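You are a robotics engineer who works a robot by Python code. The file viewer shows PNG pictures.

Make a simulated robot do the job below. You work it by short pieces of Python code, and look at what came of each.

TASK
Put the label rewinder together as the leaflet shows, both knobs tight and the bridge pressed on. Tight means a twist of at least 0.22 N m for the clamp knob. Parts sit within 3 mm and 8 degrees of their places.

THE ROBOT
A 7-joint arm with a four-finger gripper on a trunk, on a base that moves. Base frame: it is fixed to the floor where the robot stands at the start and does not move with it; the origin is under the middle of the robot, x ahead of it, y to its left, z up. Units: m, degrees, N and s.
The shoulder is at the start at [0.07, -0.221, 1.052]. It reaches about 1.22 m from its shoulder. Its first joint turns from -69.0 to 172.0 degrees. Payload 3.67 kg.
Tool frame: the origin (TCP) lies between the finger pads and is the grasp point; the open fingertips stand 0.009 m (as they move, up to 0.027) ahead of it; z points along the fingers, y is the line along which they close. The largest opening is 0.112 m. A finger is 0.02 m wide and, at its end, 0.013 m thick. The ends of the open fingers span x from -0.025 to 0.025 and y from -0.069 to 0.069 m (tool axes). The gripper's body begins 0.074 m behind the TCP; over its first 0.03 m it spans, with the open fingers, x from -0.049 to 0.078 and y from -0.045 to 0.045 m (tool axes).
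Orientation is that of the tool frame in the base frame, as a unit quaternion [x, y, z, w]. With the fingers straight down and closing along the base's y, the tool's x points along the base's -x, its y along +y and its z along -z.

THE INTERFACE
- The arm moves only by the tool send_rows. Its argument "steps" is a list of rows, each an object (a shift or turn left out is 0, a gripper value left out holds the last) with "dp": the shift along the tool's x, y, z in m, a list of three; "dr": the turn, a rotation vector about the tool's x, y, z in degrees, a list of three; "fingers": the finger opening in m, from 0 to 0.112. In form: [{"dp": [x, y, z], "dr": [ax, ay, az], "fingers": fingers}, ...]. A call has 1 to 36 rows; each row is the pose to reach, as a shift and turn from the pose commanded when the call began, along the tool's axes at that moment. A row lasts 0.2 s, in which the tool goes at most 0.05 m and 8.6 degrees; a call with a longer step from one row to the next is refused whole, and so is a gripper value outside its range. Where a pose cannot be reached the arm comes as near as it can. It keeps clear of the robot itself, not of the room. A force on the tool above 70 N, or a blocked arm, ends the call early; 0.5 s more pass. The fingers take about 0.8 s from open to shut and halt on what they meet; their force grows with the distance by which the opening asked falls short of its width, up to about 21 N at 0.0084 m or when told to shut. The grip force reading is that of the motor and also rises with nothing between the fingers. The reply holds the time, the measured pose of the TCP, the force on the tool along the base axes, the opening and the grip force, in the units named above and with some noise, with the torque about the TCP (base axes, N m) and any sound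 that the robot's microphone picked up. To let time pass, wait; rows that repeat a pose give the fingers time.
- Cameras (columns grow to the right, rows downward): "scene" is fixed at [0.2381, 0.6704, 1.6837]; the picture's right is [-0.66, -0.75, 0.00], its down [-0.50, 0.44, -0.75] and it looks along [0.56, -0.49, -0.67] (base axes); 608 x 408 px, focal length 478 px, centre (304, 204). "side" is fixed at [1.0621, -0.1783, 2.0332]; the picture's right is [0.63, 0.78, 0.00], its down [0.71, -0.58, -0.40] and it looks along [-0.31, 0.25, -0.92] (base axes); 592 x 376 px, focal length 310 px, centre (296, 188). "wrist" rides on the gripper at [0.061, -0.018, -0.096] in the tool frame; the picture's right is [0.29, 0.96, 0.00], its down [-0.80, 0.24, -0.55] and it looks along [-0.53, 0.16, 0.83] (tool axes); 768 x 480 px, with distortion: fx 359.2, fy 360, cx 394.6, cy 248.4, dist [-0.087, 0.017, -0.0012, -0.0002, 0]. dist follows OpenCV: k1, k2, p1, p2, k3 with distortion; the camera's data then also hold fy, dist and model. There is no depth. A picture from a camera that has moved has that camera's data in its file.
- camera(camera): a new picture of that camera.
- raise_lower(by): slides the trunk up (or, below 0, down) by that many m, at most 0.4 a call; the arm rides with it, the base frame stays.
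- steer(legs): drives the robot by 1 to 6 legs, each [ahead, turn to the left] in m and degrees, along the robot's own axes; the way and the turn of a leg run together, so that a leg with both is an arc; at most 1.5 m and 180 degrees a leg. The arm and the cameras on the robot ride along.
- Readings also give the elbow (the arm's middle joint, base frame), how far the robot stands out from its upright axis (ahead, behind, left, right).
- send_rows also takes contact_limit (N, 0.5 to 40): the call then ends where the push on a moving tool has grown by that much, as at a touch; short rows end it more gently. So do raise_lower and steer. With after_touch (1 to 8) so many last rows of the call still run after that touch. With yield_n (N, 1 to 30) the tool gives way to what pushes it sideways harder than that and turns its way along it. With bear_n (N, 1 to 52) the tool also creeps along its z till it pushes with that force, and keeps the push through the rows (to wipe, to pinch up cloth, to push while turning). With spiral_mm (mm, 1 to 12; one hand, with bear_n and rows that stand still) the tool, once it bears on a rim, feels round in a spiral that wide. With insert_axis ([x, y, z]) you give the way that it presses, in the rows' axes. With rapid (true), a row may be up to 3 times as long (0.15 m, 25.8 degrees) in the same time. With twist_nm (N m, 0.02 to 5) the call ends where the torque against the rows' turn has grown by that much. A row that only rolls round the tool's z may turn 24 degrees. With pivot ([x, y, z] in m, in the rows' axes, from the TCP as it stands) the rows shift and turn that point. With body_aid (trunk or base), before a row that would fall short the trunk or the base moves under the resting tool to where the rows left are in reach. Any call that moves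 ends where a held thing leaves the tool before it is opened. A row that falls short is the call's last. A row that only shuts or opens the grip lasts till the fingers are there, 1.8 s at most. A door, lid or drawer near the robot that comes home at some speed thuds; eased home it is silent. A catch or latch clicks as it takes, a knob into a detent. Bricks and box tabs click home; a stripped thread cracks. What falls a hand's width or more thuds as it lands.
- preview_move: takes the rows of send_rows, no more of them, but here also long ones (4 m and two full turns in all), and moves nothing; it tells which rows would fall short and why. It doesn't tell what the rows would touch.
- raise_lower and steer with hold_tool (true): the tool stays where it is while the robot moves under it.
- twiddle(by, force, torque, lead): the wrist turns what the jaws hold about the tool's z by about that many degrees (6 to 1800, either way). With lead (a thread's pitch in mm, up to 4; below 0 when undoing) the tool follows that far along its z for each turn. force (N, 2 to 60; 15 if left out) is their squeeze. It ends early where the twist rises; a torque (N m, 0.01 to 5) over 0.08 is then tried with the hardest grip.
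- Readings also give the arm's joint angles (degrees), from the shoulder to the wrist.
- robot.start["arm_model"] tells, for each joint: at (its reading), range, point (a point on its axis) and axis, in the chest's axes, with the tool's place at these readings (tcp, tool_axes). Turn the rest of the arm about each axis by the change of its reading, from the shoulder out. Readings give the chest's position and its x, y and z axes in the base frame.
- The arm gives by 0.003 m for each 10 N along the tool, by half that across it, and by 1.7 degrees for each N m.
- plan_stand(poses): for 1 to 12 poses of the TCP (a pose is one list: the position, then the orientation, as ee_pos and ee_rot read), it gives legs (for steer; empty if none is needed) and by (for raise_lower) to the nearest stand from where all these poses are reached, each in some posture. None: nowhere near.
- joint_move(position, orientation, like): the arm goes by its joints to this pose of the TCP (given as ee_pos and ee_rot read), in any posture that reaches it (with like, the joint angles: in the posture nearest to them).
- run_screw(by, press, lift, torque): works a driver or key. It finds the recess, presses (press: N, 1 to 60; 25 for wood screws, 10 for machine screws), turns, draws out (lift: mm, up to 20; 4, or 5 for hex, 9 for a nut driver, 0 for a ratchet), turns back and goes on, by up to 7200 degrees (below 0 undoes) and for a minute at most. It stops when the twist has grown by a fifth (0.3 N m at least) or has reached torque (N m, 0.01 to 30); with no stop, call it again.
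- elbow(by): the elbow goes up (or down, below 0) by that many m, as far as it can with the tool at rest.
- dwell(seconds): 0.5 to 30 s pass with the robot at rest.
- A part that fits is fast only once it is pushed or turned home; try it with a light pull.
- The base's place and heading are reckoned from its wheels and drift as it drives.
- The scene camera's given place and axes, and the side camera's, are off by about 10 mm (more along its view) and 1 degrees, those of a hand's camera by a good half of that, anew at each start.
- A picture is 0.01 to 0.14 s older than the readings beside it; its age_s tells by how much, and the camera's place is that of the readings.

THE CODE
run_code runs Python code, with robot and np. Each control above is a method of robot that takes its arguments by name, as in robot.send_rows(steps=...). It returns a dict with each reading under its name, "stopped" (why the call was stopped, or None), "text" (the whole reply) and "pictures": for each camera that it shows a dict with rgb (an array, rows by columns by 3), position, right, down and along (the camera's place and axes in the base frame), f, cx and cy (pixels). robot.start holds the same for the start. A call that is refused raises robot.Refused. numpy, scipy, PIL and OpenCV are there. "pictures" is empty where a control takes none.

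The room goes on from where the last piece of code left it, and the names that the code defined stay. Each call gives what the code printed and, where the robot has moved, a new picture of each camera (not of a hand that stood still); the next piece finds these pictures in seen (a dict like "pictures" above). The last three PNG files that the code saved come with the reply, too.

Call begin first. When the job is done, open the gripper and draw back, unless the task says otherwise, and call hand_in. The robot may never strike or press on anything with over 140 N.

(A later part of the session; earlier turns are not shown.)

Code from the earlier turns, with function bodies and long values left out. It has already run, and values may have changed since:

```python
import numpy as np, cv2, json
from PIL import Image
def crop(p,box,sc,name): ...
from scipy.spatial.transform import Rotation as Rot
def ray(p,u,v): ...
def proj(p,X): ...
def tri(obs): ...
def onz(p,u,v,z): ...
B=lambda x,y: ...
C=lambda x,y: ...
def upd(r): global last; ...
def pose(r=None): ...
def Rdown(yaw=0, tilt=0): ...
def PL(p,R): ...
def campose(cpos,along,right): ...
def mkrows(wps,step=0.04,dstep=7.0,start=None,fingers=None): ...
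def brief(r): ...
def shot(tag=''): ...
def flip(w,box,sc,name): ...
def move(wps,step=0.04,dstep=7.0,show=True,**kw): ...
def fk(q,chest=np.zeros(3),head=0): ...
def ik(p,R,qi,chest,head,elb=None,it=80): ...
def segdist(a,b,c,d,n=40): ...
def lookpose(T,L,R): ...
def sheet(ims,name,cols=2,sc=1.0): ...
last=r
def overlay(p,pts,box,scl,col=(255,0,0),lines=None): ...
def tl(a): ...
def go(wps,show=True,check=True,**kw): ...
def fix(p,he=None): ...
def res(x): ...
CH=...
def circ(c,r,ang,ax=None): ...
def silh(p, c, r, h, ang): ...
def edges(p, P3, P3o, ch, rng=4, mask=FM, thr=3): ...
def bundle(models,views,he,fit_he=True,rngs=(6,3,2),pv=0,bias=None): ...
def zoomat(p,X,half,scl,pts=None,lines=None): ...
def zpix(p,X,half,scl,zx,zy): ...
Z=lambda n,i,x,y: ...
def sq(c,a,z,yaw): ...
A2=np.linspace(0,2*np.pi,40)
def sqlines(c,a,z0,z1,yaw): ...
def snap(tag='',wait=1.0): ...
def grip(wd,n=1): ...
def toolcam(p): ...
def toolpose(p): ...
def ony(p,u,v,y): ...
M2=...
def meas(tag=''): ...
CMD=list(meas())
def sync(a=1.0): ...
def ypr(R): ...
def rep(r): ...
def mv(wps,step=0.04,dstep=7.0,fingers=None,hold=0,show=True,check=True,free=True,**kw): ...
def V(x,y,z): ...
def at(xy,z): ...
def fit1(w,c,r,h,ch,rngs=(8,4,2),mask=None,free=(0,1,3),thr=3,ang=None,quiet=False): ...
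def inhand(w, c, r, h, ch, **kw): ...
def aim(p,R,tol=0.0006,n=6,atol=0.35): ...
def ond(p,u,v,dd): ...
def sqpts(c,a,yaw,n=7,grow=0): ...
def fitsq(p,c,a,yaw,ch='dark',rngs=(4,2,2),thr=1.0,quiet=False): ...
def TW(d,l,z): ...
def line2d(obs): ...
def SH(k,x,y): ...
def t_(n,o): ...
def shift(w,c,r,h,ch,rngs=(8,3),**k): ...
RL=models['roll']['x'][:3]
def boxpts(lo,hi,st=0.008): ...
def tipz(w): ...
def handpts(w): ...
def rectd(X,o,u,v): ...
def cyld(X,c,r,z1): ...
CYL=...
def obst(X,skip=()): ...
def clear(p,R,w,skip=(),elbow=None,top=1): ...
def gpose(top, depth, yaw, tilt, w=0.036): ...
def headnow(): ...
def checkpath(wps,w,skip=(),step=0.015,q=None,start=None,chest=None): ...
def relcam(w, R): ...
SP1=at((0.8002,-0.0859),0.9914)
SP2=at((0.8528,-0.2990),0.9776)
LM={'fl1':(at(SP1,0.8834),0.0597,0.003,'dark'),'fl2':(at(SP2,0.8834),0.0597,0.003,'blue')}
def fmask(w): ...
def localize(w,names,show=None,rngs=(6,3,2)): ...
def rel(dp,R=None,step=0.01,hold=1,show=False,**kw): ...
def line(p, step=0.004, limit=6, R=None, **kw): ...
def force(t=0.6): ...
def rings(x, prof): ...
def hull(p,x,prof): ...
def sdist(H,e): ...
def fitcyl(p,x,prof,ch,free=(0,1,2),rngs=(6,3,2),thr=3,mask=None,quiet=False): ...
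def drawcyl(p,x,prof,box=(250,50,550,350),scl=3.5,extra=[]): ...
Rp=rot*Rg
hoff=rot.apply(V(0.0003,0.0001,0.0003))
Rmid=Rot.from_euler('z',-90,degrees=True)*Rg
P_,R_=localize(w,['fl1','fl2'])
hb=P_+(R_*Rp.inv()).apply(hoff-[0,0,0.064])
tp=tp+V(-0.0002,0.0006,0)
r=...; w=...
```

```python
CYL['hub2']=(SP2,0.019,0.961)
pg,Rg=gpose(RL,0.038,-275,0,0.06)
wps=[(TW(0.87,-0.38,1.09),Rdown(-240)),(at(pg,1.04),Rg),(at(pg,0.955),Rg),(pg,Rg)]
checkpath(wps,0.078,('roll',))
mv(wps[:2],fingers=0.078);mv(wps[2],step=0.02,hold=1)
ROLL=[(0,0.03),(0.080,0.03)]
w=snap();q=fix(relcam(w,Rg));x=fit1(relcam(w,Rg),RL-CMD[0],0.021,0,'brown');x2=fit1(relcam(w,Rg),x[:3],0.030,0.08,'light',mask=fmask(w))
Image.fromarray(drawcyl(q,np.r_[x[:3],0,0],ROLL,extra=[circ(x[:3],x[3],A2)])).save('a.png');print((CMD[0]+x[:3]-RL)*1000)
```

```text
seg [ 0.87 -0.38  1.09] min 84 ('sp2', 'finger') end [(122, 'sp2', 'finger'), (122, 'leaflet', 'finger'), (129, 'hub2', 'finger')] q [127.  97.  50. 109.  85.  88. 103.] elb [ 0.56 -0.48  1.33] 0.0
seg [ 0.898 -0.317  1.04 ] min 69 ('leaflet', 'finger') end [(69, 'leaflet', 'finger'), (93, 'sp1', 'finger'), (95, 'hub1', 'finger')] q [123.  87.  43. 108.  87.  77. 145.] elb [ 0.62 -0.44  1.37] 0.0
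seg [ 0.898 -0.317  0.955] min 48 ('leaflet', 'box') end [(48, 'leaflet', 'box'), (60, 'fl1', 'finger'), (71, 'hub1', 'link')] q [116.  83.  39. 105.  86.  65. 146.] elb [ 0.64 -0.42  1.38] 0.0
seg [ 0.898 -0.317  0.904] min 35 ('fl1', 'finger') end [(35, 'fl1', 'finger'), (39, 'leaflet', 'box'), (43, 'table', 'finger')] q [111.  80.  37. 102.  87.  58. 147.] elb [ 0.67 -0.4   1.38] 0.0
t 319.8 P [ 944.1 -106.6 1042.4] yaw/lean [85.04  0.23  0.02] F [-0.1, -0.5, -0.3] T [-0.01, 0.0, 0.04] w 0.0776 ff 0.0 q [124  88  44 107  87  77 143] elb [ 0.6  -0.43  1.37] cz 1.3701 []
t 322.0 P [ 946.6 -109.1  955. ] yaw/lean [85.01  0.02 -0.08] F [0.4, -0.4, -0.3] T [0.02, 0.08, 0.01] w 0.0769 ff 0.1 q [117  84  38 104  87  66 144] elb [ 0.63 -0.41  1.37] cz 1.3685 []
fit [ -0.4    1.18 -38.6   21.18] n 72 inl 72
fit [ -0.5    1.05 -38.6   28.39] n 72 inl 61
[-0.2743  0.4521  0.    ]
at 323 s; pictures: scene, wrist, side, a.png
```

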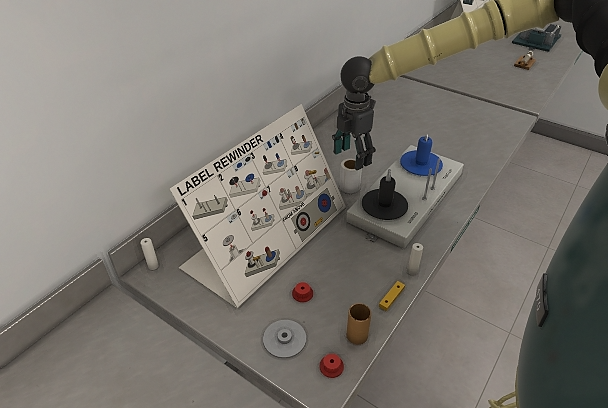

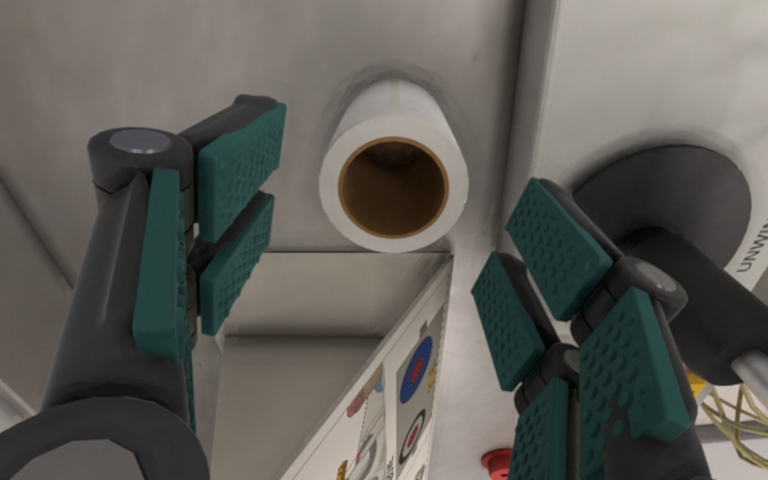

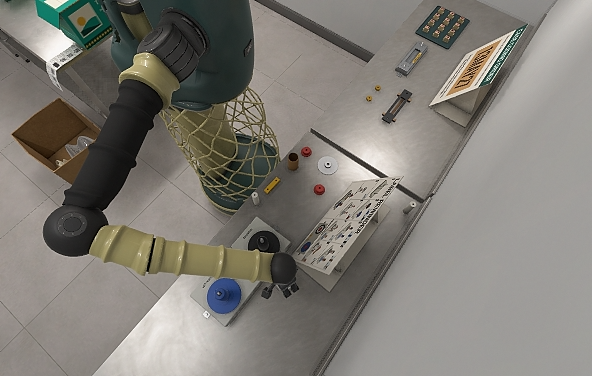

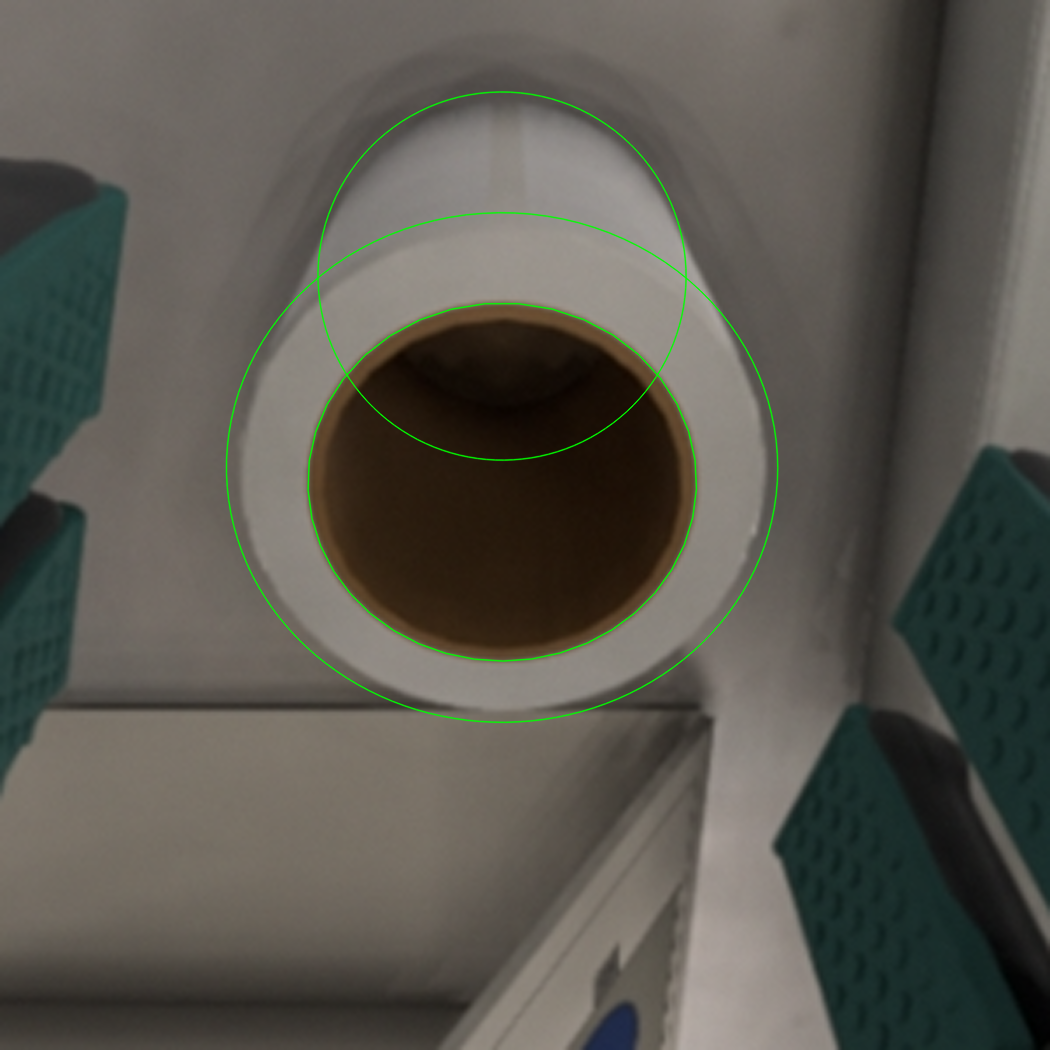

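```python
ROLL=[(0,0.0284),(0.080,0.0284)]
pg=at(CMD[0]+x[:3],0.904)
r=line(pg,0.005,3,R=Rg);assert not r['stopped']
r=upd(robot.send_rows(steps=[{'fingers':f} for f in(0.066,0.06,0.055,0.0505,0.0505)]));rep(r)
r=line(at(pg,0.93),0.005,5)
w=snap();h1=fit1(relcam(w,Rg),V(0,0,0.0124),0.0212,0,'brown',free=(0,1,2))
mv([(at(pg,1.085),Rg)],step=0.03)
Rp=Rdown(-180);hoff=(Rp*Rg.inv()).apply(h1[:3]);tp=SP1-hoff
mv([(at(tp,1.085),Rp)],step=0.02,dstep=8,hold=1)
mv([(at(tp,1.045),Rp)],step=0.01,hold=1)
w=snap();h2=fit1(relcam(w,Rp),hoff,0.0212,0,'brown',free=(0,1,2))
P_,R_=localize(w,['fl1','fl2','roller1_hole','brA','brB'])
hb=P_+(R_*Rp.inv()).apply(h2[:3]-[0,0,0.08]);print('  bottom - spindle',(hb-SP1)*1000,'CMD',CMD[0]*1000)
```

```text
t 325.7 P [ 945.1 -106.   903.9] yaw/lean [85.05  0.03 -0.1 ] F [0.1, -0.7, 0.1] T [-0.03, 0.01, -0.03] w 0.0769 ff 0.0 q [113  80  36 101  87  58 145] elb [ 0.66 -0.39  1.38] cz 1.3681 []
t 328.1 P [ 945.3 -106.6  904.8] yaw/lean [85.01 -0.08  0.04] F [-0.1, 0.3, 0.6] T [0.01, -0.02, -0.01] w 0.0564 ff 14.4 q [113  80  36 101  87  58 144] elb [ 0.66 -0.39  1.38] cz 1.3681 ['mean force: [-0.02, -0.01, 0.01]']
t 329.7 P [ 945.8 -106.2  932.2] yaw/lean [85.04 -0.04  0.03] F [-0.8, -0.2, -0.7] T [0.0, 0.0, -0.01] w 0.0564 ff 13.5 q [116  82  37 102  87  62 144] elb [ 0.64 -0.4   1.38] cz 1.3681 []
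fit [ 0.22 -0.24 12.08 21.2 ] n 72 inl 72
t 332.5 P [ 946.6 -106.  1086.3] yaw/lean [85.05 -0.17  0.03] F [0.0, -0.1, -0.8] T [0.03, 0.01, 0.0] w 0.0564 ff 14.3 q [128  89  44 108  88  83 143] elb [ 0.6  -0.43  1.37] cz 1.3684 []
t 335.6 P [ 800.4  -88.2 1086.6] yaw/lean [179.93  -0.15  -0.02] F [0.8, 0.2, -0.9] T [-0.02, 0.0, -0.05] w 0.0564 ff 14.3 q [130 103  47 128  81  92  58] elb [ 0.51 -0.48  1.3 ] cz 1.3735 []
t 336.9 P [ 801.1  -86.6 1043.3] yaw/lean [179.86  -0.02  -0.07] F [0.9, 0.2, -0.5] T [-0.04, -0.04, -0.03] w 0.0564 ff 14.3 q [128 102  42 127  78  86  58] elb [ 0.52 -0.48  1.3 ] cz 1.3735 []
fit [ 0.23  0.23 12.08 21.2 ] n 72 inl 72
loc [ 800.6  -86.5 1044.2] [179.85  -0.2    0.06] corr [-0.5  0.3  0.7] [0.12 0.19 0.  ] [('fl1', 43, 0.25), ('fl2', 51, 0.2), ('brA', 24, 0.25)]
  bottom - spindle [  0.3809  -0.2488 -15.0819] CMD [ 800.3818  -86.3084 1044.4082]
at 338 s; pictures: scene, wrist, side
```

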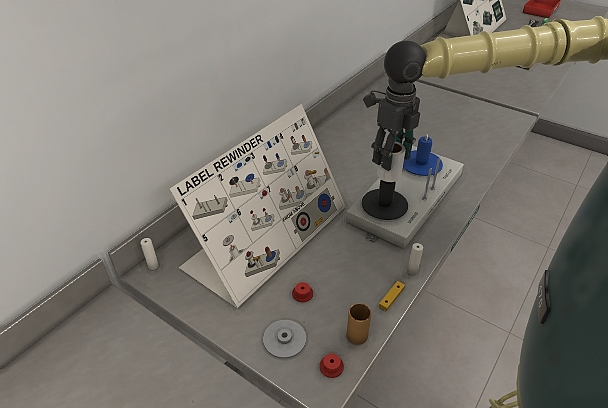

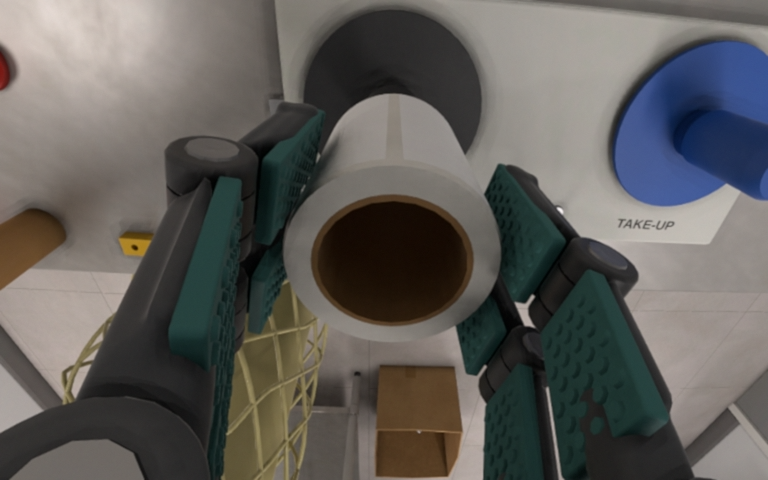

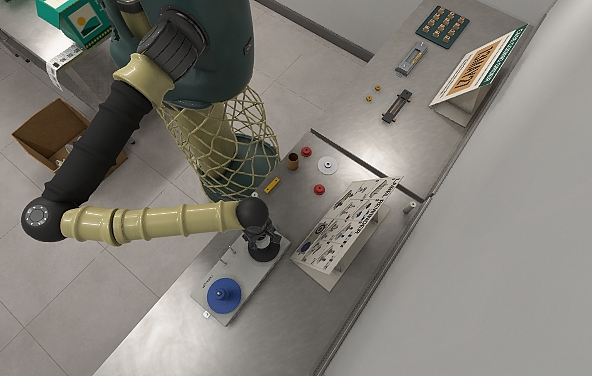

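```python
def down_to(tp,zseat,limit=7,fast=0.004,tries=5):
    # guarded descent that eases side forces; ends on a vertical touch near zseat
    tp=np.array(tp,float)
    for i in range(tries):
        if CMD[0][2]>zseat+0.010:
            r=line(at(tp,zseat+0.008),fast,limit)
            if not r['stopped']:
                F=force(0.5);tp[:2]+=np.clip(F[:2]*0.00018,-0.001,0.001)*(abs(F[:2])>1.5);continue
        else: r=line(at(tp,zseat-0.005),0.002,limit)
        F=force(0.5);tp[:2]+=np.clip(F[:2]*0.00018,-0.001,0.001)*(abs(F[:2])>1.5)
        if CMD[0][2]<zseat+0.002: return True,tp
    return False,tp
ok,tp=down_to(tp,0.9514);print(ok,CMD[0])
if ok:
    grip(0.076,2);mv((at(tp,1.08),Rp),step=0.03,hold=1)
    w=snap();fit1(w,at(SP1,0.9634),0.0212,0,'brown',free=(0,1,2))
```

```text
t 342.7 P [799.6 -86.4 959.7] yaw/lean [179.85  -0.03  -0.02] F [-0.2, 0.5, -0.7] T [0.02, 0.01, -0.01] w 0.0564 ff 13.9 q [125  98  33 124  74  74  60] elb [ 0.54 -0.47  1.32] cz 1.3735 []
mean F [-0.14, 0.03, -0.95] T [-0.04, 0.0, -0.05]
t 345.2 P [798.9 -87.8 952.5] yaw/lean [179.8   -0.11   0.  ] F [-0.3, 0.2, -1.2] T [0.03, -0.01, -0.01] w 0.0564 ff 13.9 q [124  98  33 123  73  73  60] elb [ 0.54 -0.47  1.32] cz 1.3734 ["stopped in row 7: the force on the tool changed by as much as was asked; the commanded pose now lies on the row's line, as far along as the tool got"]
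mean F [0.26, -0.59, 0.11] T [-0.06, -0.02, -0.01]
True [ 0.8    -0.0861  0.9526]
t 348.0 P [ 800.2  -87.  1080.3] yaw/lean [179.85  -0.02   0.01] F [-0.6, -0.1, -0.4] T [-0.03, 0.02, 0.01] w 0.0763 ff 0.2 q [129 102  46 128  81  91  58] elb [ 0.52 -0.48  1.3 ] cz 1.3735 []
fit [800.09 -86.29 965.06  21.2 ] n 72 inl 72
at 349 s; pictures: scene, wrist, side
```

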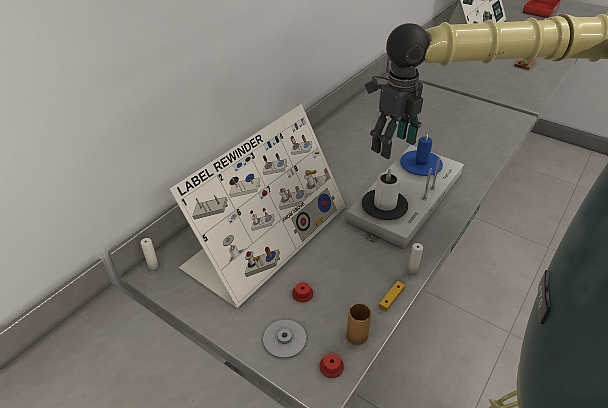

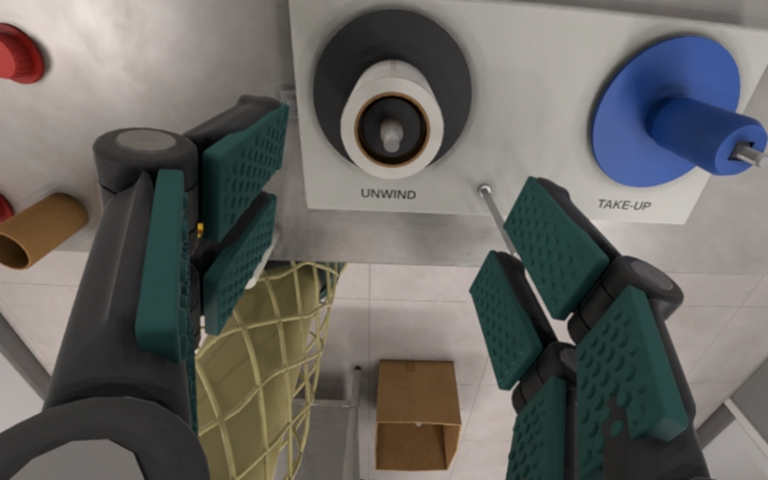

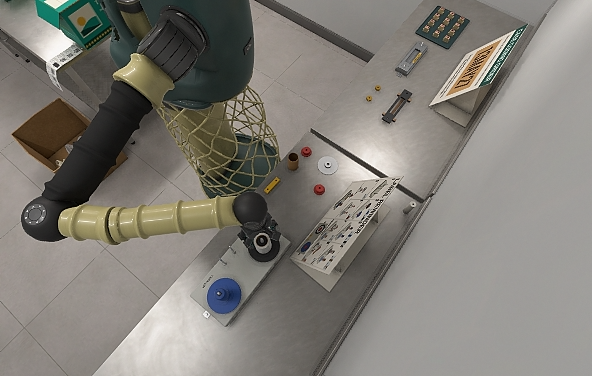

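```python
del CYL['roll'];CYL['roll1']=(SP1,0.029,0.965);LM.pop('roll')
CO=M2['core_in']['x'][:3].copy()
Rg=Rdown(-135)
mv((V(0.78,0.1,1.06),Rg),fingers=0.064)
up=last['trunk travel left (down, up)'][1];r=upd(robot.raise_lower(by=up-0.002));rep(r);sync()
wps=[(V(0.70,0.2,0.98),Rg),(at(CO,0.955),Rg),(at(CO,0.905),Rg)]
checkpath(wps,0.064,('core',))
print(robot.preview_move(steps=mkrows(wps,start=tuple(CMD)))['text'])
```

```text
t 350.9 P [ 779.1   97.8 1061.3] yaw/lean [-134.83    0.17    0.24] F [0.5, -1.2, -0.1] T [0.04, 0.02, -0.03] w 0.0639 ff 0.0 q [123  72  40 130  86  70  39] elb [ 0.69 -0.34  1.45] cz 1.3742 []
t 351.8 P [ 779.9  100.2 1075.1] yaw/lean [-134.73    0.12    0.14] F [0.1, -0.1, 0.5] T [-0.02, 0.04, 0.03] w 0.0639 ff 0.2 q [123  72  41 130  86  70  39] elb [ 0.69 -0.34  1.46] cz 1.3871 []
seg [0.727 0.037 0.98 ] min 100 ('knobB', 'finger') end [(100, 'knobB', 'finger'), (116, 'table', 'finger'), (139, 'leaflet', 'finger')] q [107.  54.  43. 131.  75.  59.  62.] elb [ 0.78 -0.2   1.46] 0.0
seg [0.625 0.088 0.955] min 74 ('knobA', 'finger') end [(74, 'knobA', 'finger'), (91, 'table', 'finger'), (112, 'knobB', 'finger')] q [100.  45.  45. 139.  64.  61.  83.] elb [ 0.81 -0.12  1.43] 0.0
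seg [0.625 0.088 0.905] min 27 ('knobA', 'finger') end [(27, 'knobA', 'finger'), (41, 'table', 'finger'), (89, 'knobB', 'finger')] q [ 95.  44.  44. 135.  59.  59.  84.] elb [ 0.82 -0.1   1.39] 0.0
every row is in reach
at 352 s; pictures: scene, wrist, side
```

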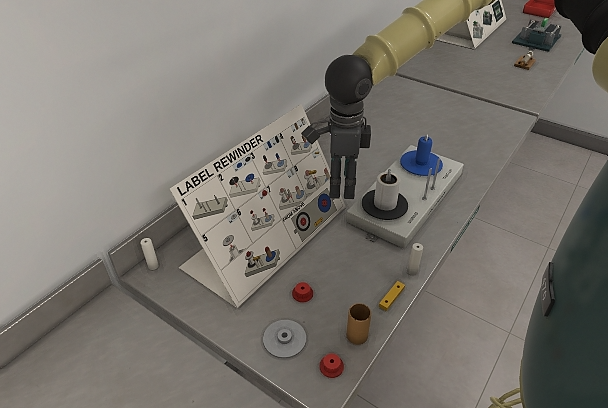

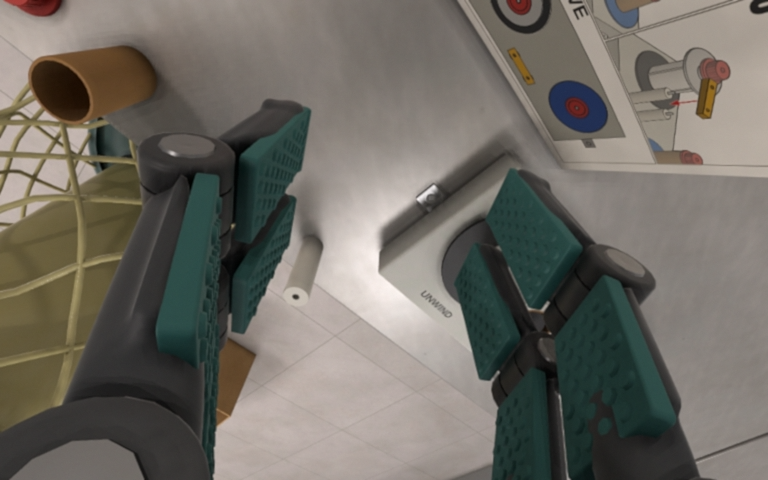

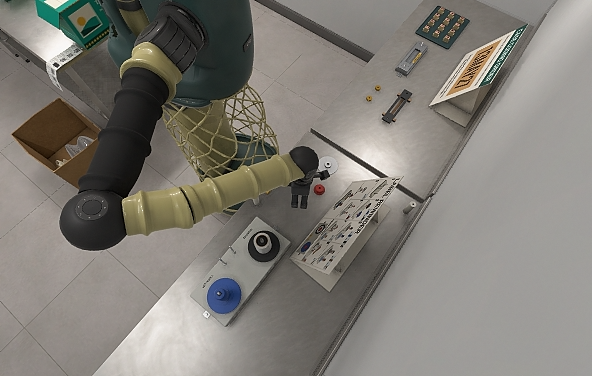

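```python
mv(wps[:2],step=0.02,hold=1)
w=snap();q=fix(relcam(w,Rg))
CH['tan']=lambda a:a[...,0]-a[...,2]
CORE=[(0,0.0217),(0.080,0.0217)]
xc=fitcyl(q,CO-CMD[0],CORE,'tan',free=(0,1),mask=fmask(w))
x=fit1(relcam(w,Rg),xc[:3],0.0197,0,'dark',thr=1.5)
Image.fromarray(drawcyl(q,xc,CORE,extra=[circ(x[:3],x[3],A2)])).save('a.png');print((CMD[0]+x[:3]-CO)*1000)
```

```text
t 355.7 P [587.2 226.8 955.1] yaw/lean [-135.33    0.12   -0.27] F [-0.1, 0.1, -0.7] T [0.05, -0.04, -0.03] w 0.0639 ff 0.0 q [ 98  45  45 138  63  61  83] elb [ 0.81 -0.11  1.43] cz 1.3951 []
cyl [  1.04   0.77 -38.2 ] lean [0. 0.] n 207 inl 112
fit [  0.91  -0.91 -38.2   20.14] n 60 inl 39
[ 0.2481 -0.8577  0.    ]
at 357 s; pictures: scene, wrist, side, a.png
```

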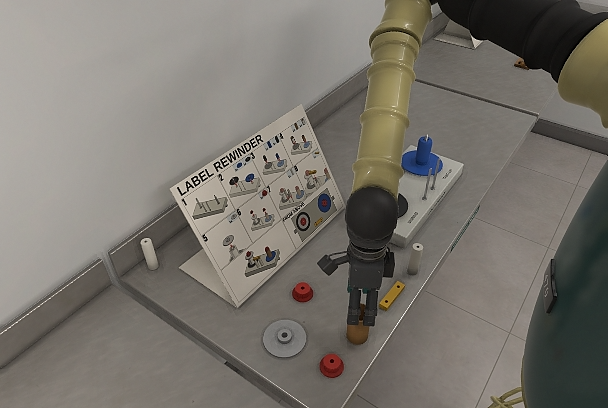

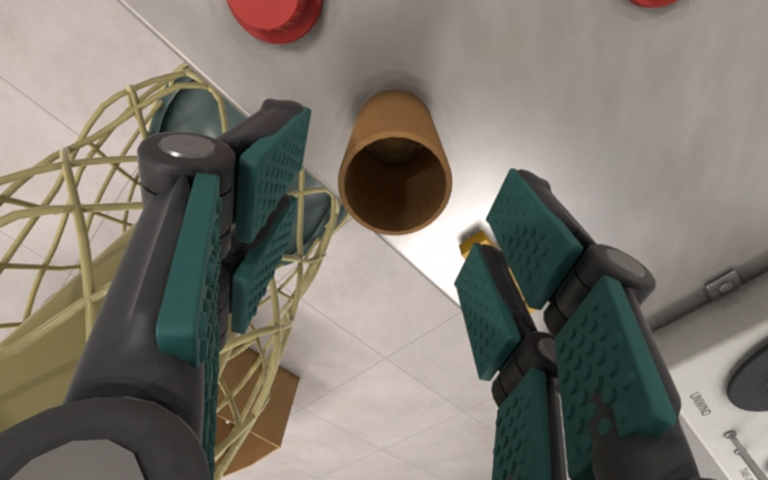

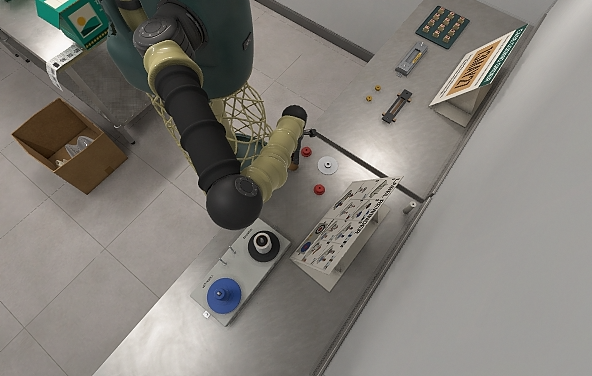

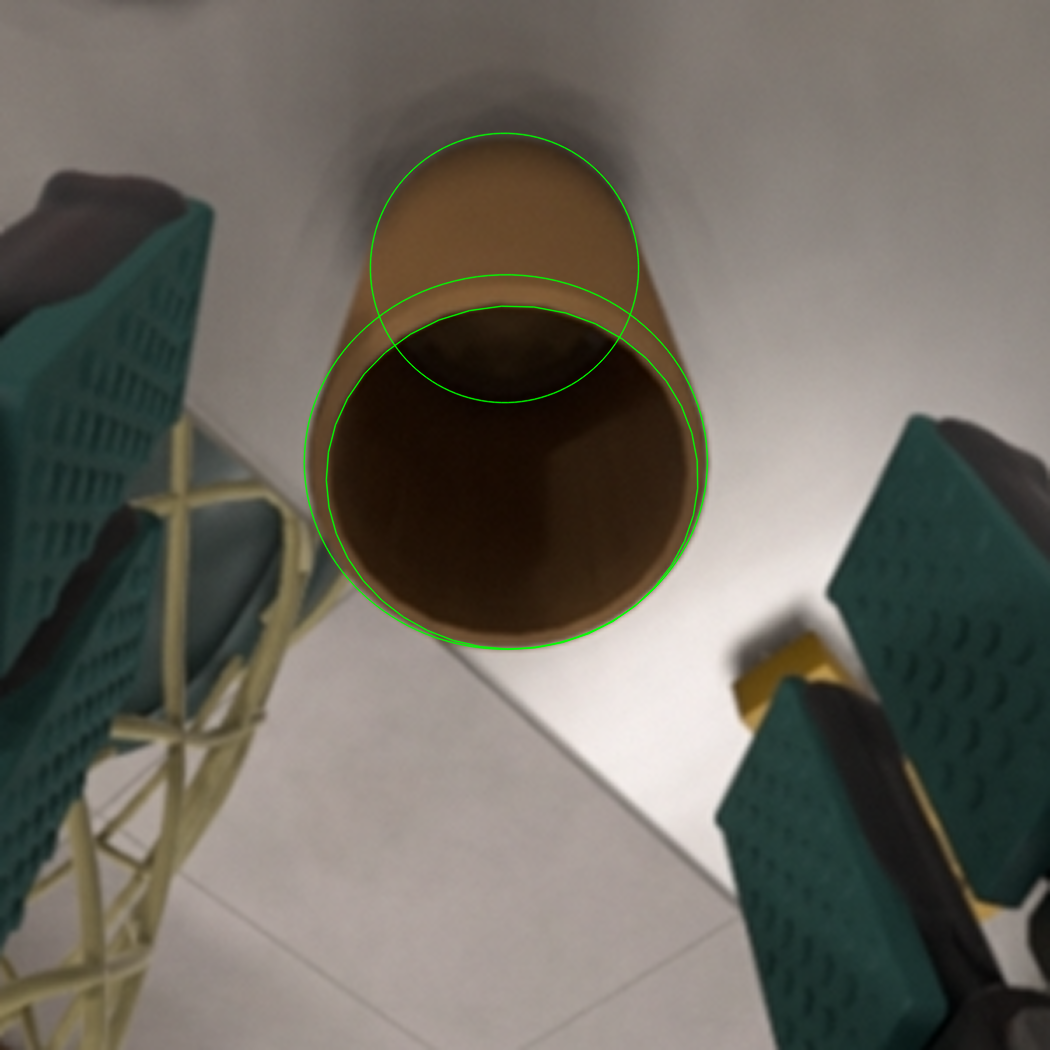

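```python
pg=at(CMD[0]+V(0.0008,0.0004,0),0.905)
r=line(pg,0.005,3,R=Rg);assert not r['stopped']
r=upd(robot.send_rows(steps=[{'fingers':f} for f in(0.053,0.047,0.042,0.0365,0.0365)]));rep(r)
r=line(at(pg,0.94),0.005,5)
w=snap();q=fix(relcam(w,Rg));CORE=[(0,0.0215),(0.080,0.0215)];h1=fitcyl(q,V(0,0,0.0115),CORE,'tan',free=(0,1,2),mask=fmask(w))
Image.fromarray(drawcyl(q,h1,CORE)).save('a.png')
Rp=Rdown(-180);hoff=(Rp*Rg.inv()).apply(h1[:3]);tp=SP2-hoff
mv([(V(0.70,0.17,0.97),Rg),(V(0.76,0.1,1.09),Rg),(at(tp,1.09),Rp)],step=0.03,hold=1)
mv([(at(tp,1.04),Rp)],step=0.01,hold=1)
w=snap();q=fix(relcam(w,Rp));h2=fitcyl(q,hoff,CORE,'tan',free=(0,1,2),mask=fmask(w))
P_,R_=localize(w,['fl1','fl2'])
hb=P_+(R_*Rp.inv()).apply(h2[:3]-[0,0,0.08]);print('  bottom - spindle',(hb-SP2)*1000,'CMD',CMD[0]*1000)
```

```text
t 359.9 P [589.8 226.2 904.3] yaw/lean [-135.21   -0.06   -0.14] F [-0.1, -0.3, 0.0] T [0.0, 0.01, -0.02] w 0.0639 ff 0.0 q [ 94  43  44 135  58  59  84] elb [ 0.82 -0.1   1.39] cz 1.3951 []
t 361.6 P [588.9 226.6 904.6] yaw/lean [-135.25   -0.1    -0.2 ] F [-0.2, -0.5, 1.0] T [-0.01, -0.02, -0.01] w 0.0431 ff 12.7 q [ 94  43  44 135  58  58  84] elb [ 0.82 -0.1   1.39] cz 1.3951 ['mean force: [-0.06, -0.01, 0.63]']
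t 363.4 P [589.8 227.1 940.4] yaw/lean [-135.36   -0.02   -0.22] F [-0.3, -0.8, -0.5] T [0.0, 0.01, 0.03] w 0.0431 ff 12.6 q [ 98  45  45 138  63  60  83] elb [ 0.81 -0.11  1.41] cz 1.3847 []
cyl [-0.5   0.27 13.08] lean [0. 0.] n 259 inl 194
t 370.9 P [ 852.7 -298.  1091.3] yaw/lean [-179.93    0.13   -0.11] F [-0.2, -0.5, 0.5] T [-0.02, 0.03, -0.03] w 0.0431 ff 12.6 q [131 117  57 114  75 101  30] elb [ 0.42 -0.49  1.23] cz 1.3863 []
t 373.3 P [ 852.5 -301.2 1039.5] yaw/lean [-179.89    0.1    -0.03] F [-0.4, 0.2, 0.2] T [-0.01, 0.01, 0.07] w 0.0431 ff 12.2 q [130 118  52 111  73  95  28] elb [ 0.41 -0.49  1.23] cz 1.3875 []
cyl [-0.07  0.5  13.11] lean [0. 0.] n 270 inl 208
loc [ 848.8 -302.5 1041.3] [-179.82    1.73    0.56] corr [-4.3 -0.7  0.4] [ 0.59 -1.61  0.12] [('fl1', 42, 0.46), ('fl2', 45, 0.17)]
  bottom - spindle [-2.0498 -2.3464 -3.1301] CMD [ 852.8033 -300.1306 1039.8139]
at 374 s; pictures: scene, wrist, side, a.png
```

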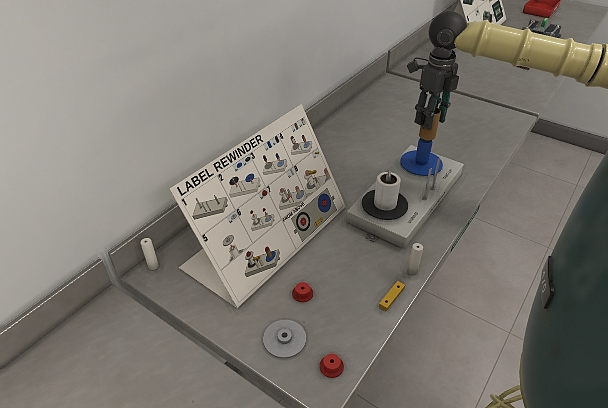

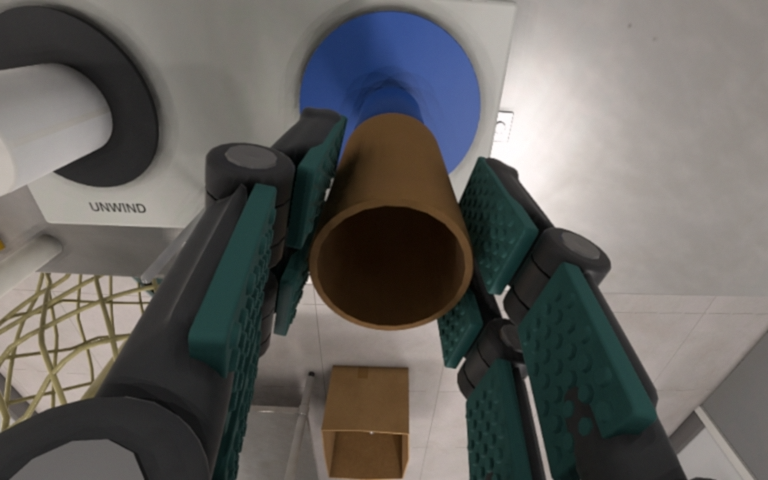

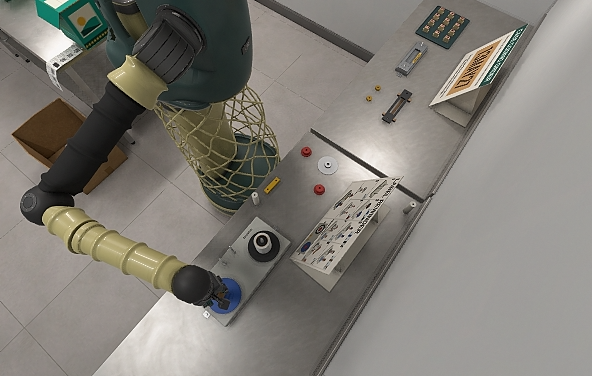

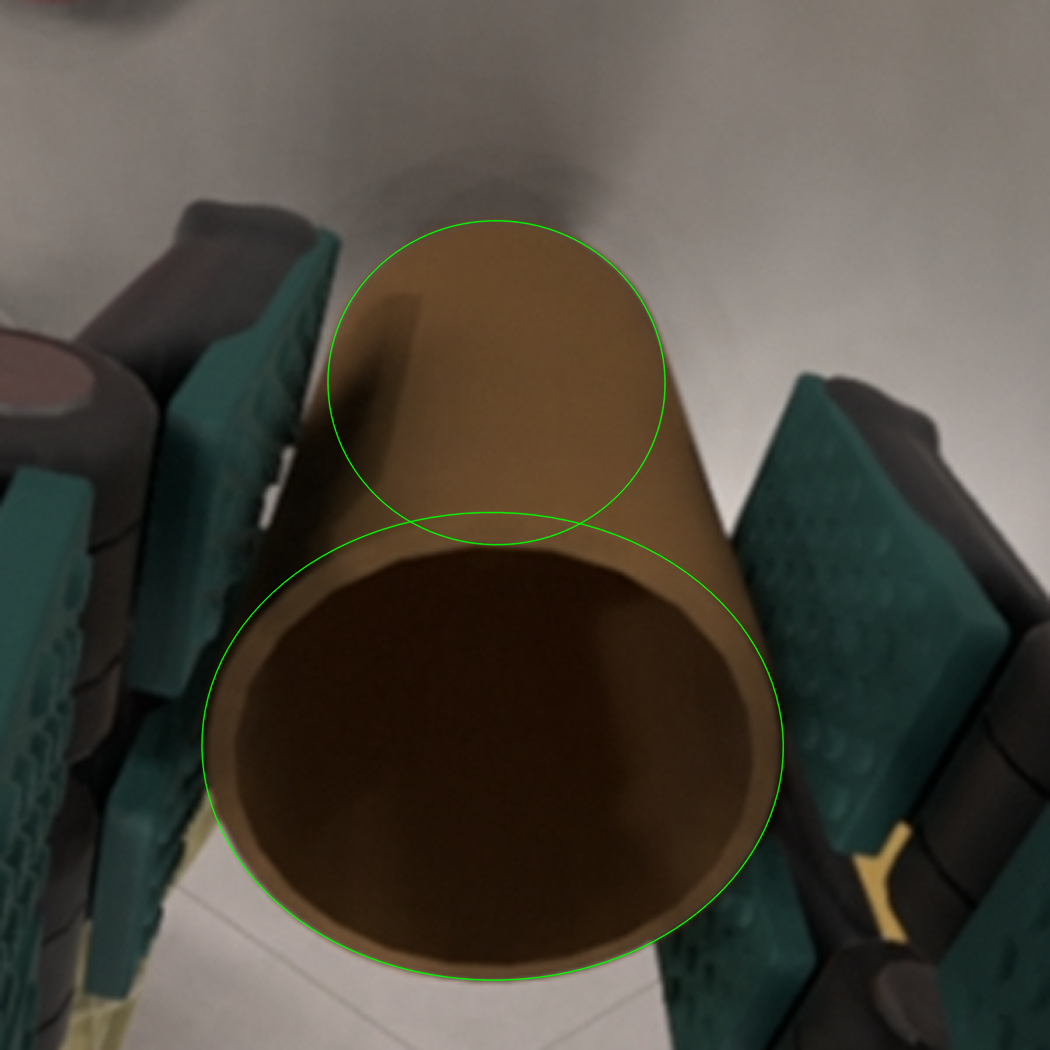

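```python
def relfit(w,R,name,free=(0,1,2)):
    c,r,h,ch=LM[name];return fit1(relcam(w,R),c-toolpose(w)[0],r,h,ch,free=free,mask=fmask(w),thr=5)[:3]
f2=relfit(w,Rp,'fl2');d=(f2-h2[:3])[:2];print('flange - core axis',d*1000,'z from picture',0.8834-f2[2])
CMD[0][:2]=SP2[:2]-f2[:2];tp=SP2-h2[:3]
mv([(at(tp,1.036),Rp)],hold=1,show=False,check=False,free=False)
w=snap(wait=0.5);f2=relfit(w,Rp,'fl2');print('flange - core axis',(f2-h2[:3])[:2]*1000)
ok,tp=down_to(tp,0.8834+0.0677,fast=0.003);print(ok,CMD[0])
```

```text
fit [  -0.93    1.95 -157.35   59.7 ] n 45 inl 44
flange - core axis [-0.862  1.449] z from picture 1.0407540945525098
fit [   0.32   -0.14 -153.85   59.7 ] n 45 inl 45
flange - core axis [ 0.3907 -0.6448]
t 381.1 P [ 852.1 -298.6  959.3] yaw/lean [-180.      0.21   -0.09] F [3.7, -1.4, 0.9] T [-0.03, -0.08, 0.02] w 0.0431 ff 11.9 q [130 118  44 109  70  87  29] elb [ 0.41 -0.49  1.22] cz 1.385 []
mean F [3.12, -0.52, 0.85] T [0.0, -0.07, -0.03]
t 383.6 P [ 850.7 -299.4  952.2] yaw/lean [-179.84    0.24   -0.16] F [0.9, -0.9, 1.4] T [-0.01, -0.02, -0.03] w 0.0428 ff 11.5 q [131 118  42 108  70  86  28] elb [ 0.41 -0.49  1.22] cz 1.3854 ["stopped in row 7: the force on the tool changed by as much as was asked; the commanded pose now lies on the row's line, as far along as the tool got"]
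mean F [1.41, -0.9, 2.47] T [-0.13, -0.02, 0.0]
True [ 0.8532 -0.2995  0.952 ]
at 384 s; pictures: scene, wrist, side
```

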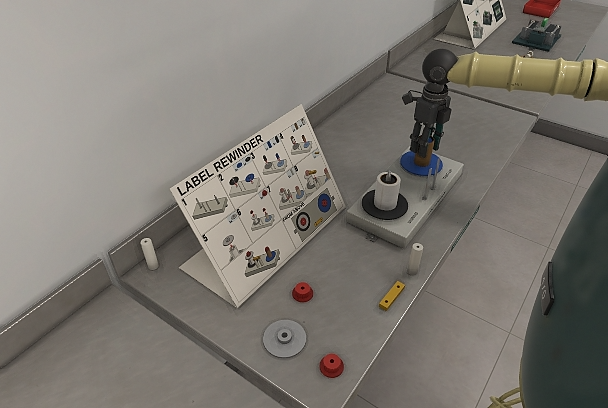

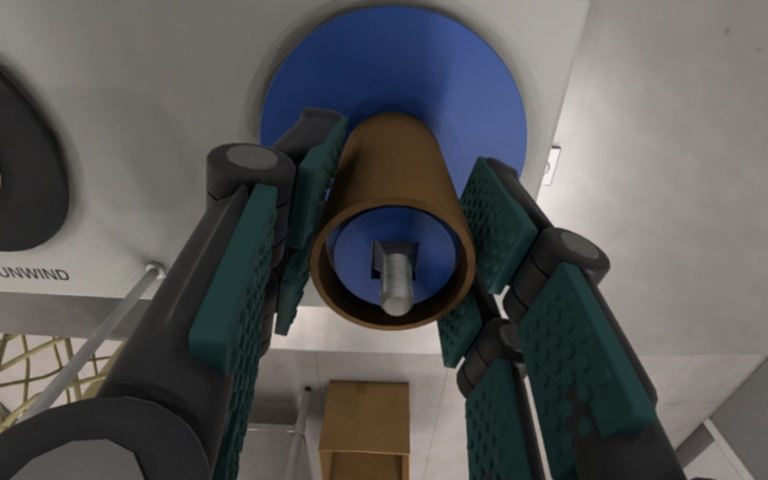

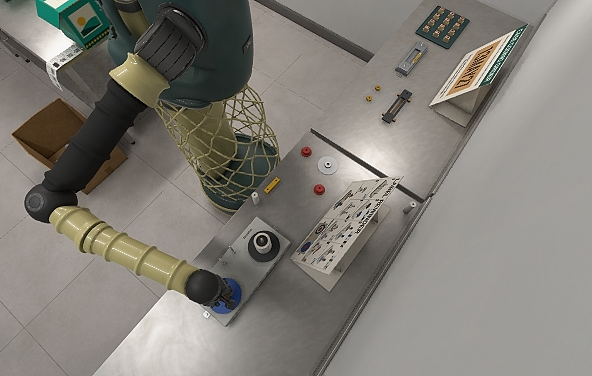

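```python
grip(0.064,2);mv((at(tp,1.08),Rp),step=0.03,hold=1)
del CYL['core'];CYL['core2']=(SP2,0.022,0.965)
GD=M2['grey_hole']['x'][:3].copy();Rg=Rdown(-135)
wps=[(V(0.78,0.05,1.08),Rg),(at(GD,0.98),Rg),(at(GD,0.90),Rg),(at(GD,0.868),Rg)]
checkpath(wps,0.05)
mv(wps[:2],fingers=0.052);wa=snap();mv(wps[2],step=0.02,hold=1)
w=snap();x=fit1(relcam(w,Rg),GD-CMD[0],0.0062,0,'dark');print((CMD[0]+x[:3]-GD)*1000)
q=fix(relcam(w,Rg))
xd=fit1(relcam(w,Rg),x[:3]-[0,0,0.0103],0.045,0.003,'light',mask=fmask(w),thr=2)
Image.fromarray(overlay(q,None,(230,20,560,320),3.5,lines=[circ(x[:3],x[3],A2),circ(x[:3],0.014,A2),circ(xd[:3],xd[3],A2)])).save('a.png')
```

```text
t 388.0 P [ 852.1 -298.8 1076.9] yaw/lean [-179.91   -0.12   -0.11] F [0.6, -0.1, 0.3] T [0.02, 0.02, 0.0] w 0.0642 ff 0.0 q [130 117  56 112  75  99  29] elb [ 0.42 -0.49  1.24] cz 1.3862 []
seg [ 0.771 -0.127  1.08 ] min 61 ('sp1', 'finger') end [(106, 'sp1', 'finger'), (109, 'roll1', 'finger'), (118, 'hub1', 'finger')] q [129.  79.  36. 131.  85.  74.  34.] elb [ 0.66 -0.39  1.44] 0.0
seg [0.741 0.183 0.98 ] min 109 ('knobA', 'finger') end [(109, 'knobA', 'finger'), (111, 'knobB', 'finger'), (115, 'table', 'finger')] q [104.  34.  49. 122.  82.  56.  71.] elb [ 0.82 -0.03  1.47] 0.0
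seg [0.741 0.183 0.9  ] min 35 ('table', 'finger') end [(35, 'table', 'finger'), (54, 'knobA', 'finger'), (59, 'knobB', 'finger')] q [ 97.  32.  47. 118.  76.  53.  73.] elb [ 0.83 -0.    1.42] 0.0
seg [0.741 0.183 0.868] min 3 ('table', 'finger') end [(3, 'table', 'finger'), (52, 'knobA', 'finger'), (57, 'knobB', 'finger')] q [ 95.  31.  46. 116.  73.  51.  74.] elb [0.83 0.01 1.4 ] 0.0
t 392.8 P [681.2 348.1 981. ] yaw/lean [-135.24    0.05    0.07] F [-1.0, 0.5, -0.2] T [0.0, -0.01, -0.02] w 0.0527 ff 0.0 q [105  35  49 123  82  56  71] elb [ 0.82 -0.02  1.47] cz 1.3833 []
t 395.6 P [680.4 346.1 899.6] yaw/lean [-135.3     0.06    0.01] F [-0.2, -0.2, -0.7] T [-0.01, 0.02, 0.03] w 0.0527 ff 0.0 q [ 97  32  47 118  75  53  73] elb [ 0.82 -0.    1.42] cz 1.3864 []
fit [ -0.34  -1.89 -50.44   6.24] n 72 inl 72
[-0.4815 -1.6946  0.    ]
fit [ -0.38  -2.05 -60.74  44.56] n 47 inl 47
at 397 s; pictures: scene, wrist, side, a.png
```

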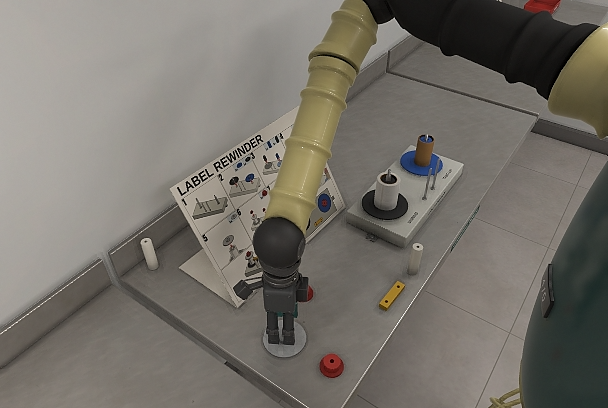

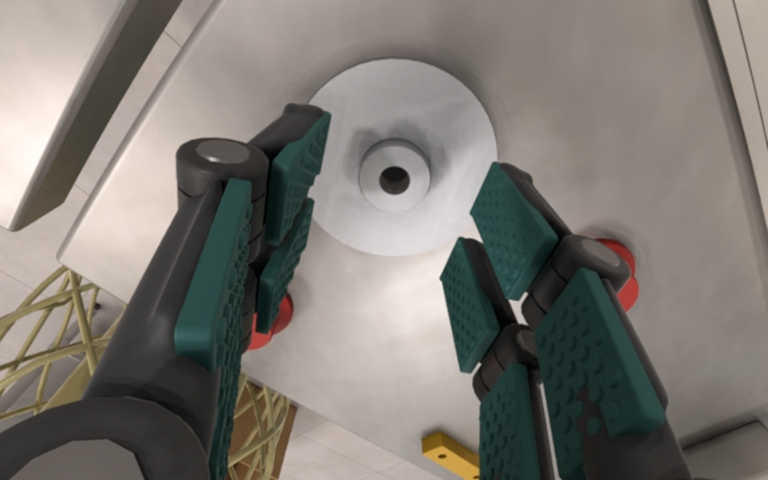

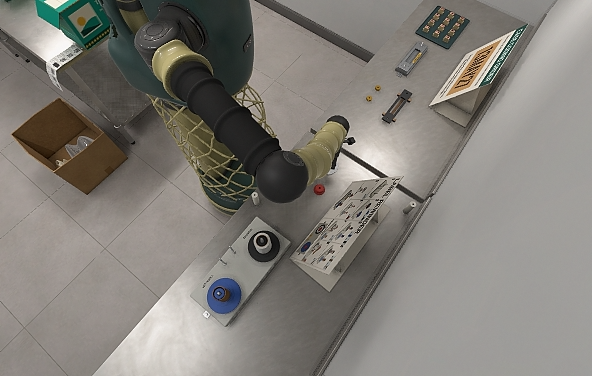

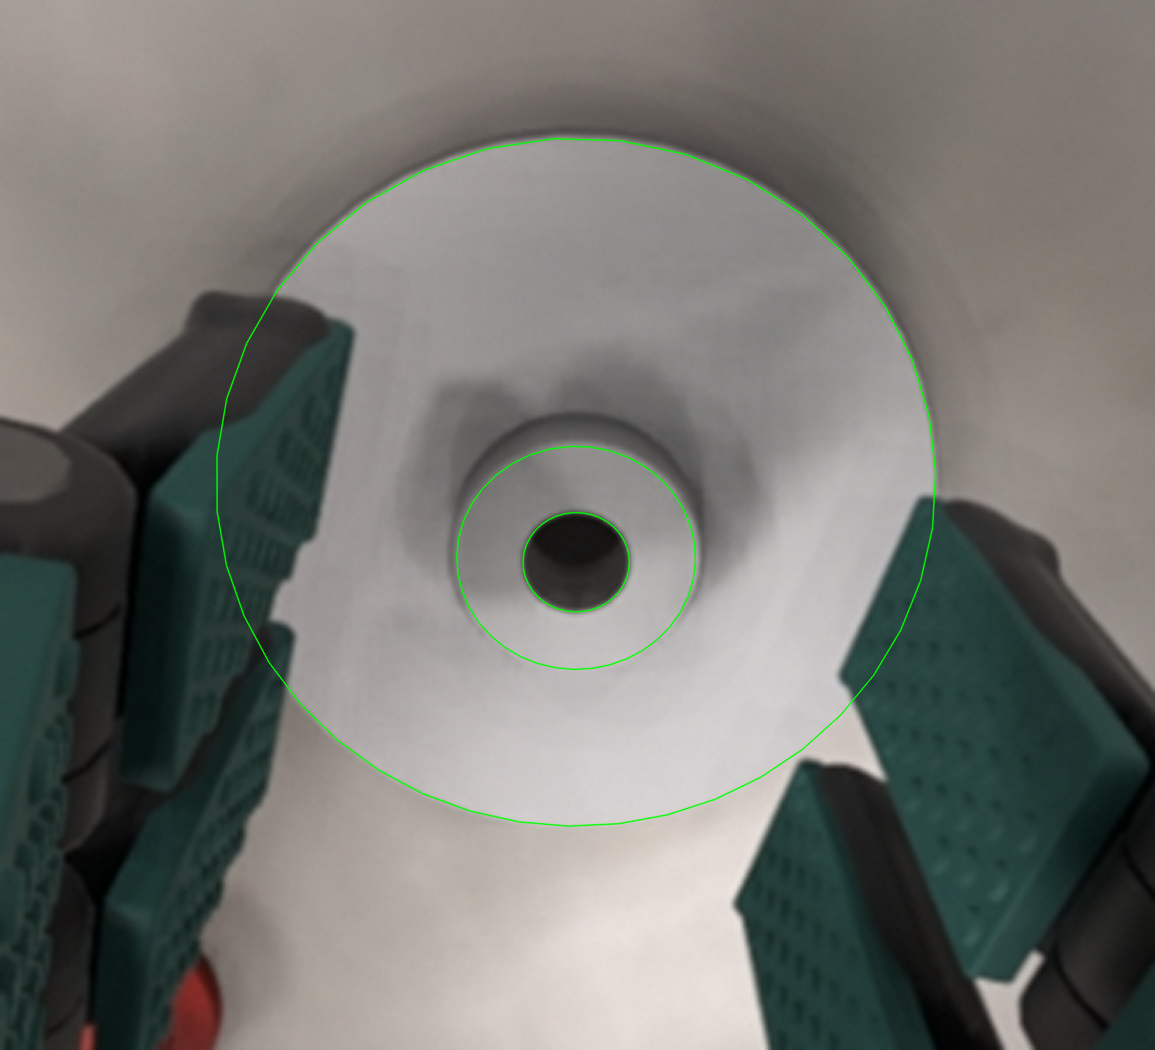

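```python
pg=at(CMD[0]+x[:3],0.862);grip(0.043)
r=line(at(pg,0.875),0.004,3,R=Rg);assert not r['stopped']
r=line(pg,0.0015,2.5);zt=CMD[0][2];print('touch',zt)
rel([0,0,0.0017]);r=grip(0.0);rep(r)
r=line(at(pg,0.90),0.005,5)
w=snap();h1=fit1(relcam(w,Rg),V(0,0,0.8494-zt-0.0017),0.00624,0,'dark',free=(0,1,2))
hd=fit1(relcam(w,Rg),h1[:3]-[0,0,0.0103],0.0446,0.003,'light',mask=fmask(w),thr=2,free=(0,1,2))
Rp=Rdown(-180);hoff=(Rp*Rg.inv()).apply(hd[:3]);tp=SP1-hoff
mv([(at(pg,0.98),Rg),(V(0.75,0.1,1.06),Rg),(at(tp,1.06),Rp)],step=0.03,hold=1)
mv([(at(tp,1.032),Rp)],step=0.01,hold=1)
w=snap();P_,R_=localize(w,['fl2','brA','brB','roller1_hole','knobB_hole']);print((P_+hoff-SP1)*1000,CMD[0]*1000)
```

```text
t 399.0 P [680.  343.  874.5] yaw/lean [-135.22    0.05    0.05] F [0.2, -0.2, 0.8] T [0.03, 0.0, 0.02] w 0.0432 ff 0.0 q [ 95  32  46 117  73  52  74] elb [0.83 0.   1.4 ] cz 1.3864 []
t 401.3 P [681.6 343.1 865.1] yaw/lean [-135.22    0.03   -0.  ] F [-0.8, -0.3, 0.7] T [-0.03, 0.04, 0.0] w 0.0432 ff 0.0 q [ 95  32  46 116  73  51  74] elb [0.83 0.01 1.4 ] cz 1.3863 ["stopped in row 9: the force on the tool changed by as much as was asked; the commanded pose now lies on the row's line, as far along as the tool got"]
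touch 0.865525351542692
t 402.6 P [683.1 343.7 868.3] yaw/lean [-135.22    0.08    0.05] F [0.7, 0.6, 0.6] T [-0.02, -0.01, -0.02] w 0.026 ff 21.2 q [ 95  32  46 116  73  51  74] elb [0.83 0.01 1.4 ] cz 1.3864 ['mean force: [0.01, 0.18, 0.38]']
t 404.5 P [680.7 344.8 900.5] yaw/lean [-135.23    0.06    0.13] F [-0.1, -0.1, -1.1] T [0.0, 0.0, -0.03] w 0.026 ff 21.0 q [ 98  32  46 118  75  52  73] elb [ 0.82 -0.    1.42] cz 1.3864 []
fit [  0.03   0.41 -17.12   6.24] n 44 inl 42
fit [ -0.3   -0.34 -28.52  44.6 ] n 36 inl 33
t 410.0 P [ 799.9  -85.7 1055.8] yaw/lean [-179.83   -0.24   -0.07] F [0.2, -0.2, -0.5] T [0.01, 0.01, 0.02] w 0.026 ff 21.2 q [134 103  38 127  78  88  58] elb [ 0.52 -0.47  1.3 ] cz 1.3862 []
t 411.2 P [ 802.1  -85.2 1033.3] yaw/lean [-179.83   -0.21   -0.15] F [-0.3, 0.5, -0.4] T [-0.01, 0.01, 0.05] w 0.026 ff 20.6 q [132 102  36 126  76  85  58] elb [ 0.52 -0.47  1.31] cz 1.3863 []
loc [ 801.2  -84.8 1032.8] [-179.83   -0.22   -0.07] corr [-0.9  0.7 -0.5] [0.05 0.01 0.01] [('fl2', 46, 0.09), ('brA', 24, 0.1), ('brB', 24, 0.1)]
[ 0.553   1.0874 12.8575] [ 801.1663  -85.6307 1032.4682]
at 412 s; pictures: scene, wrist, side
```

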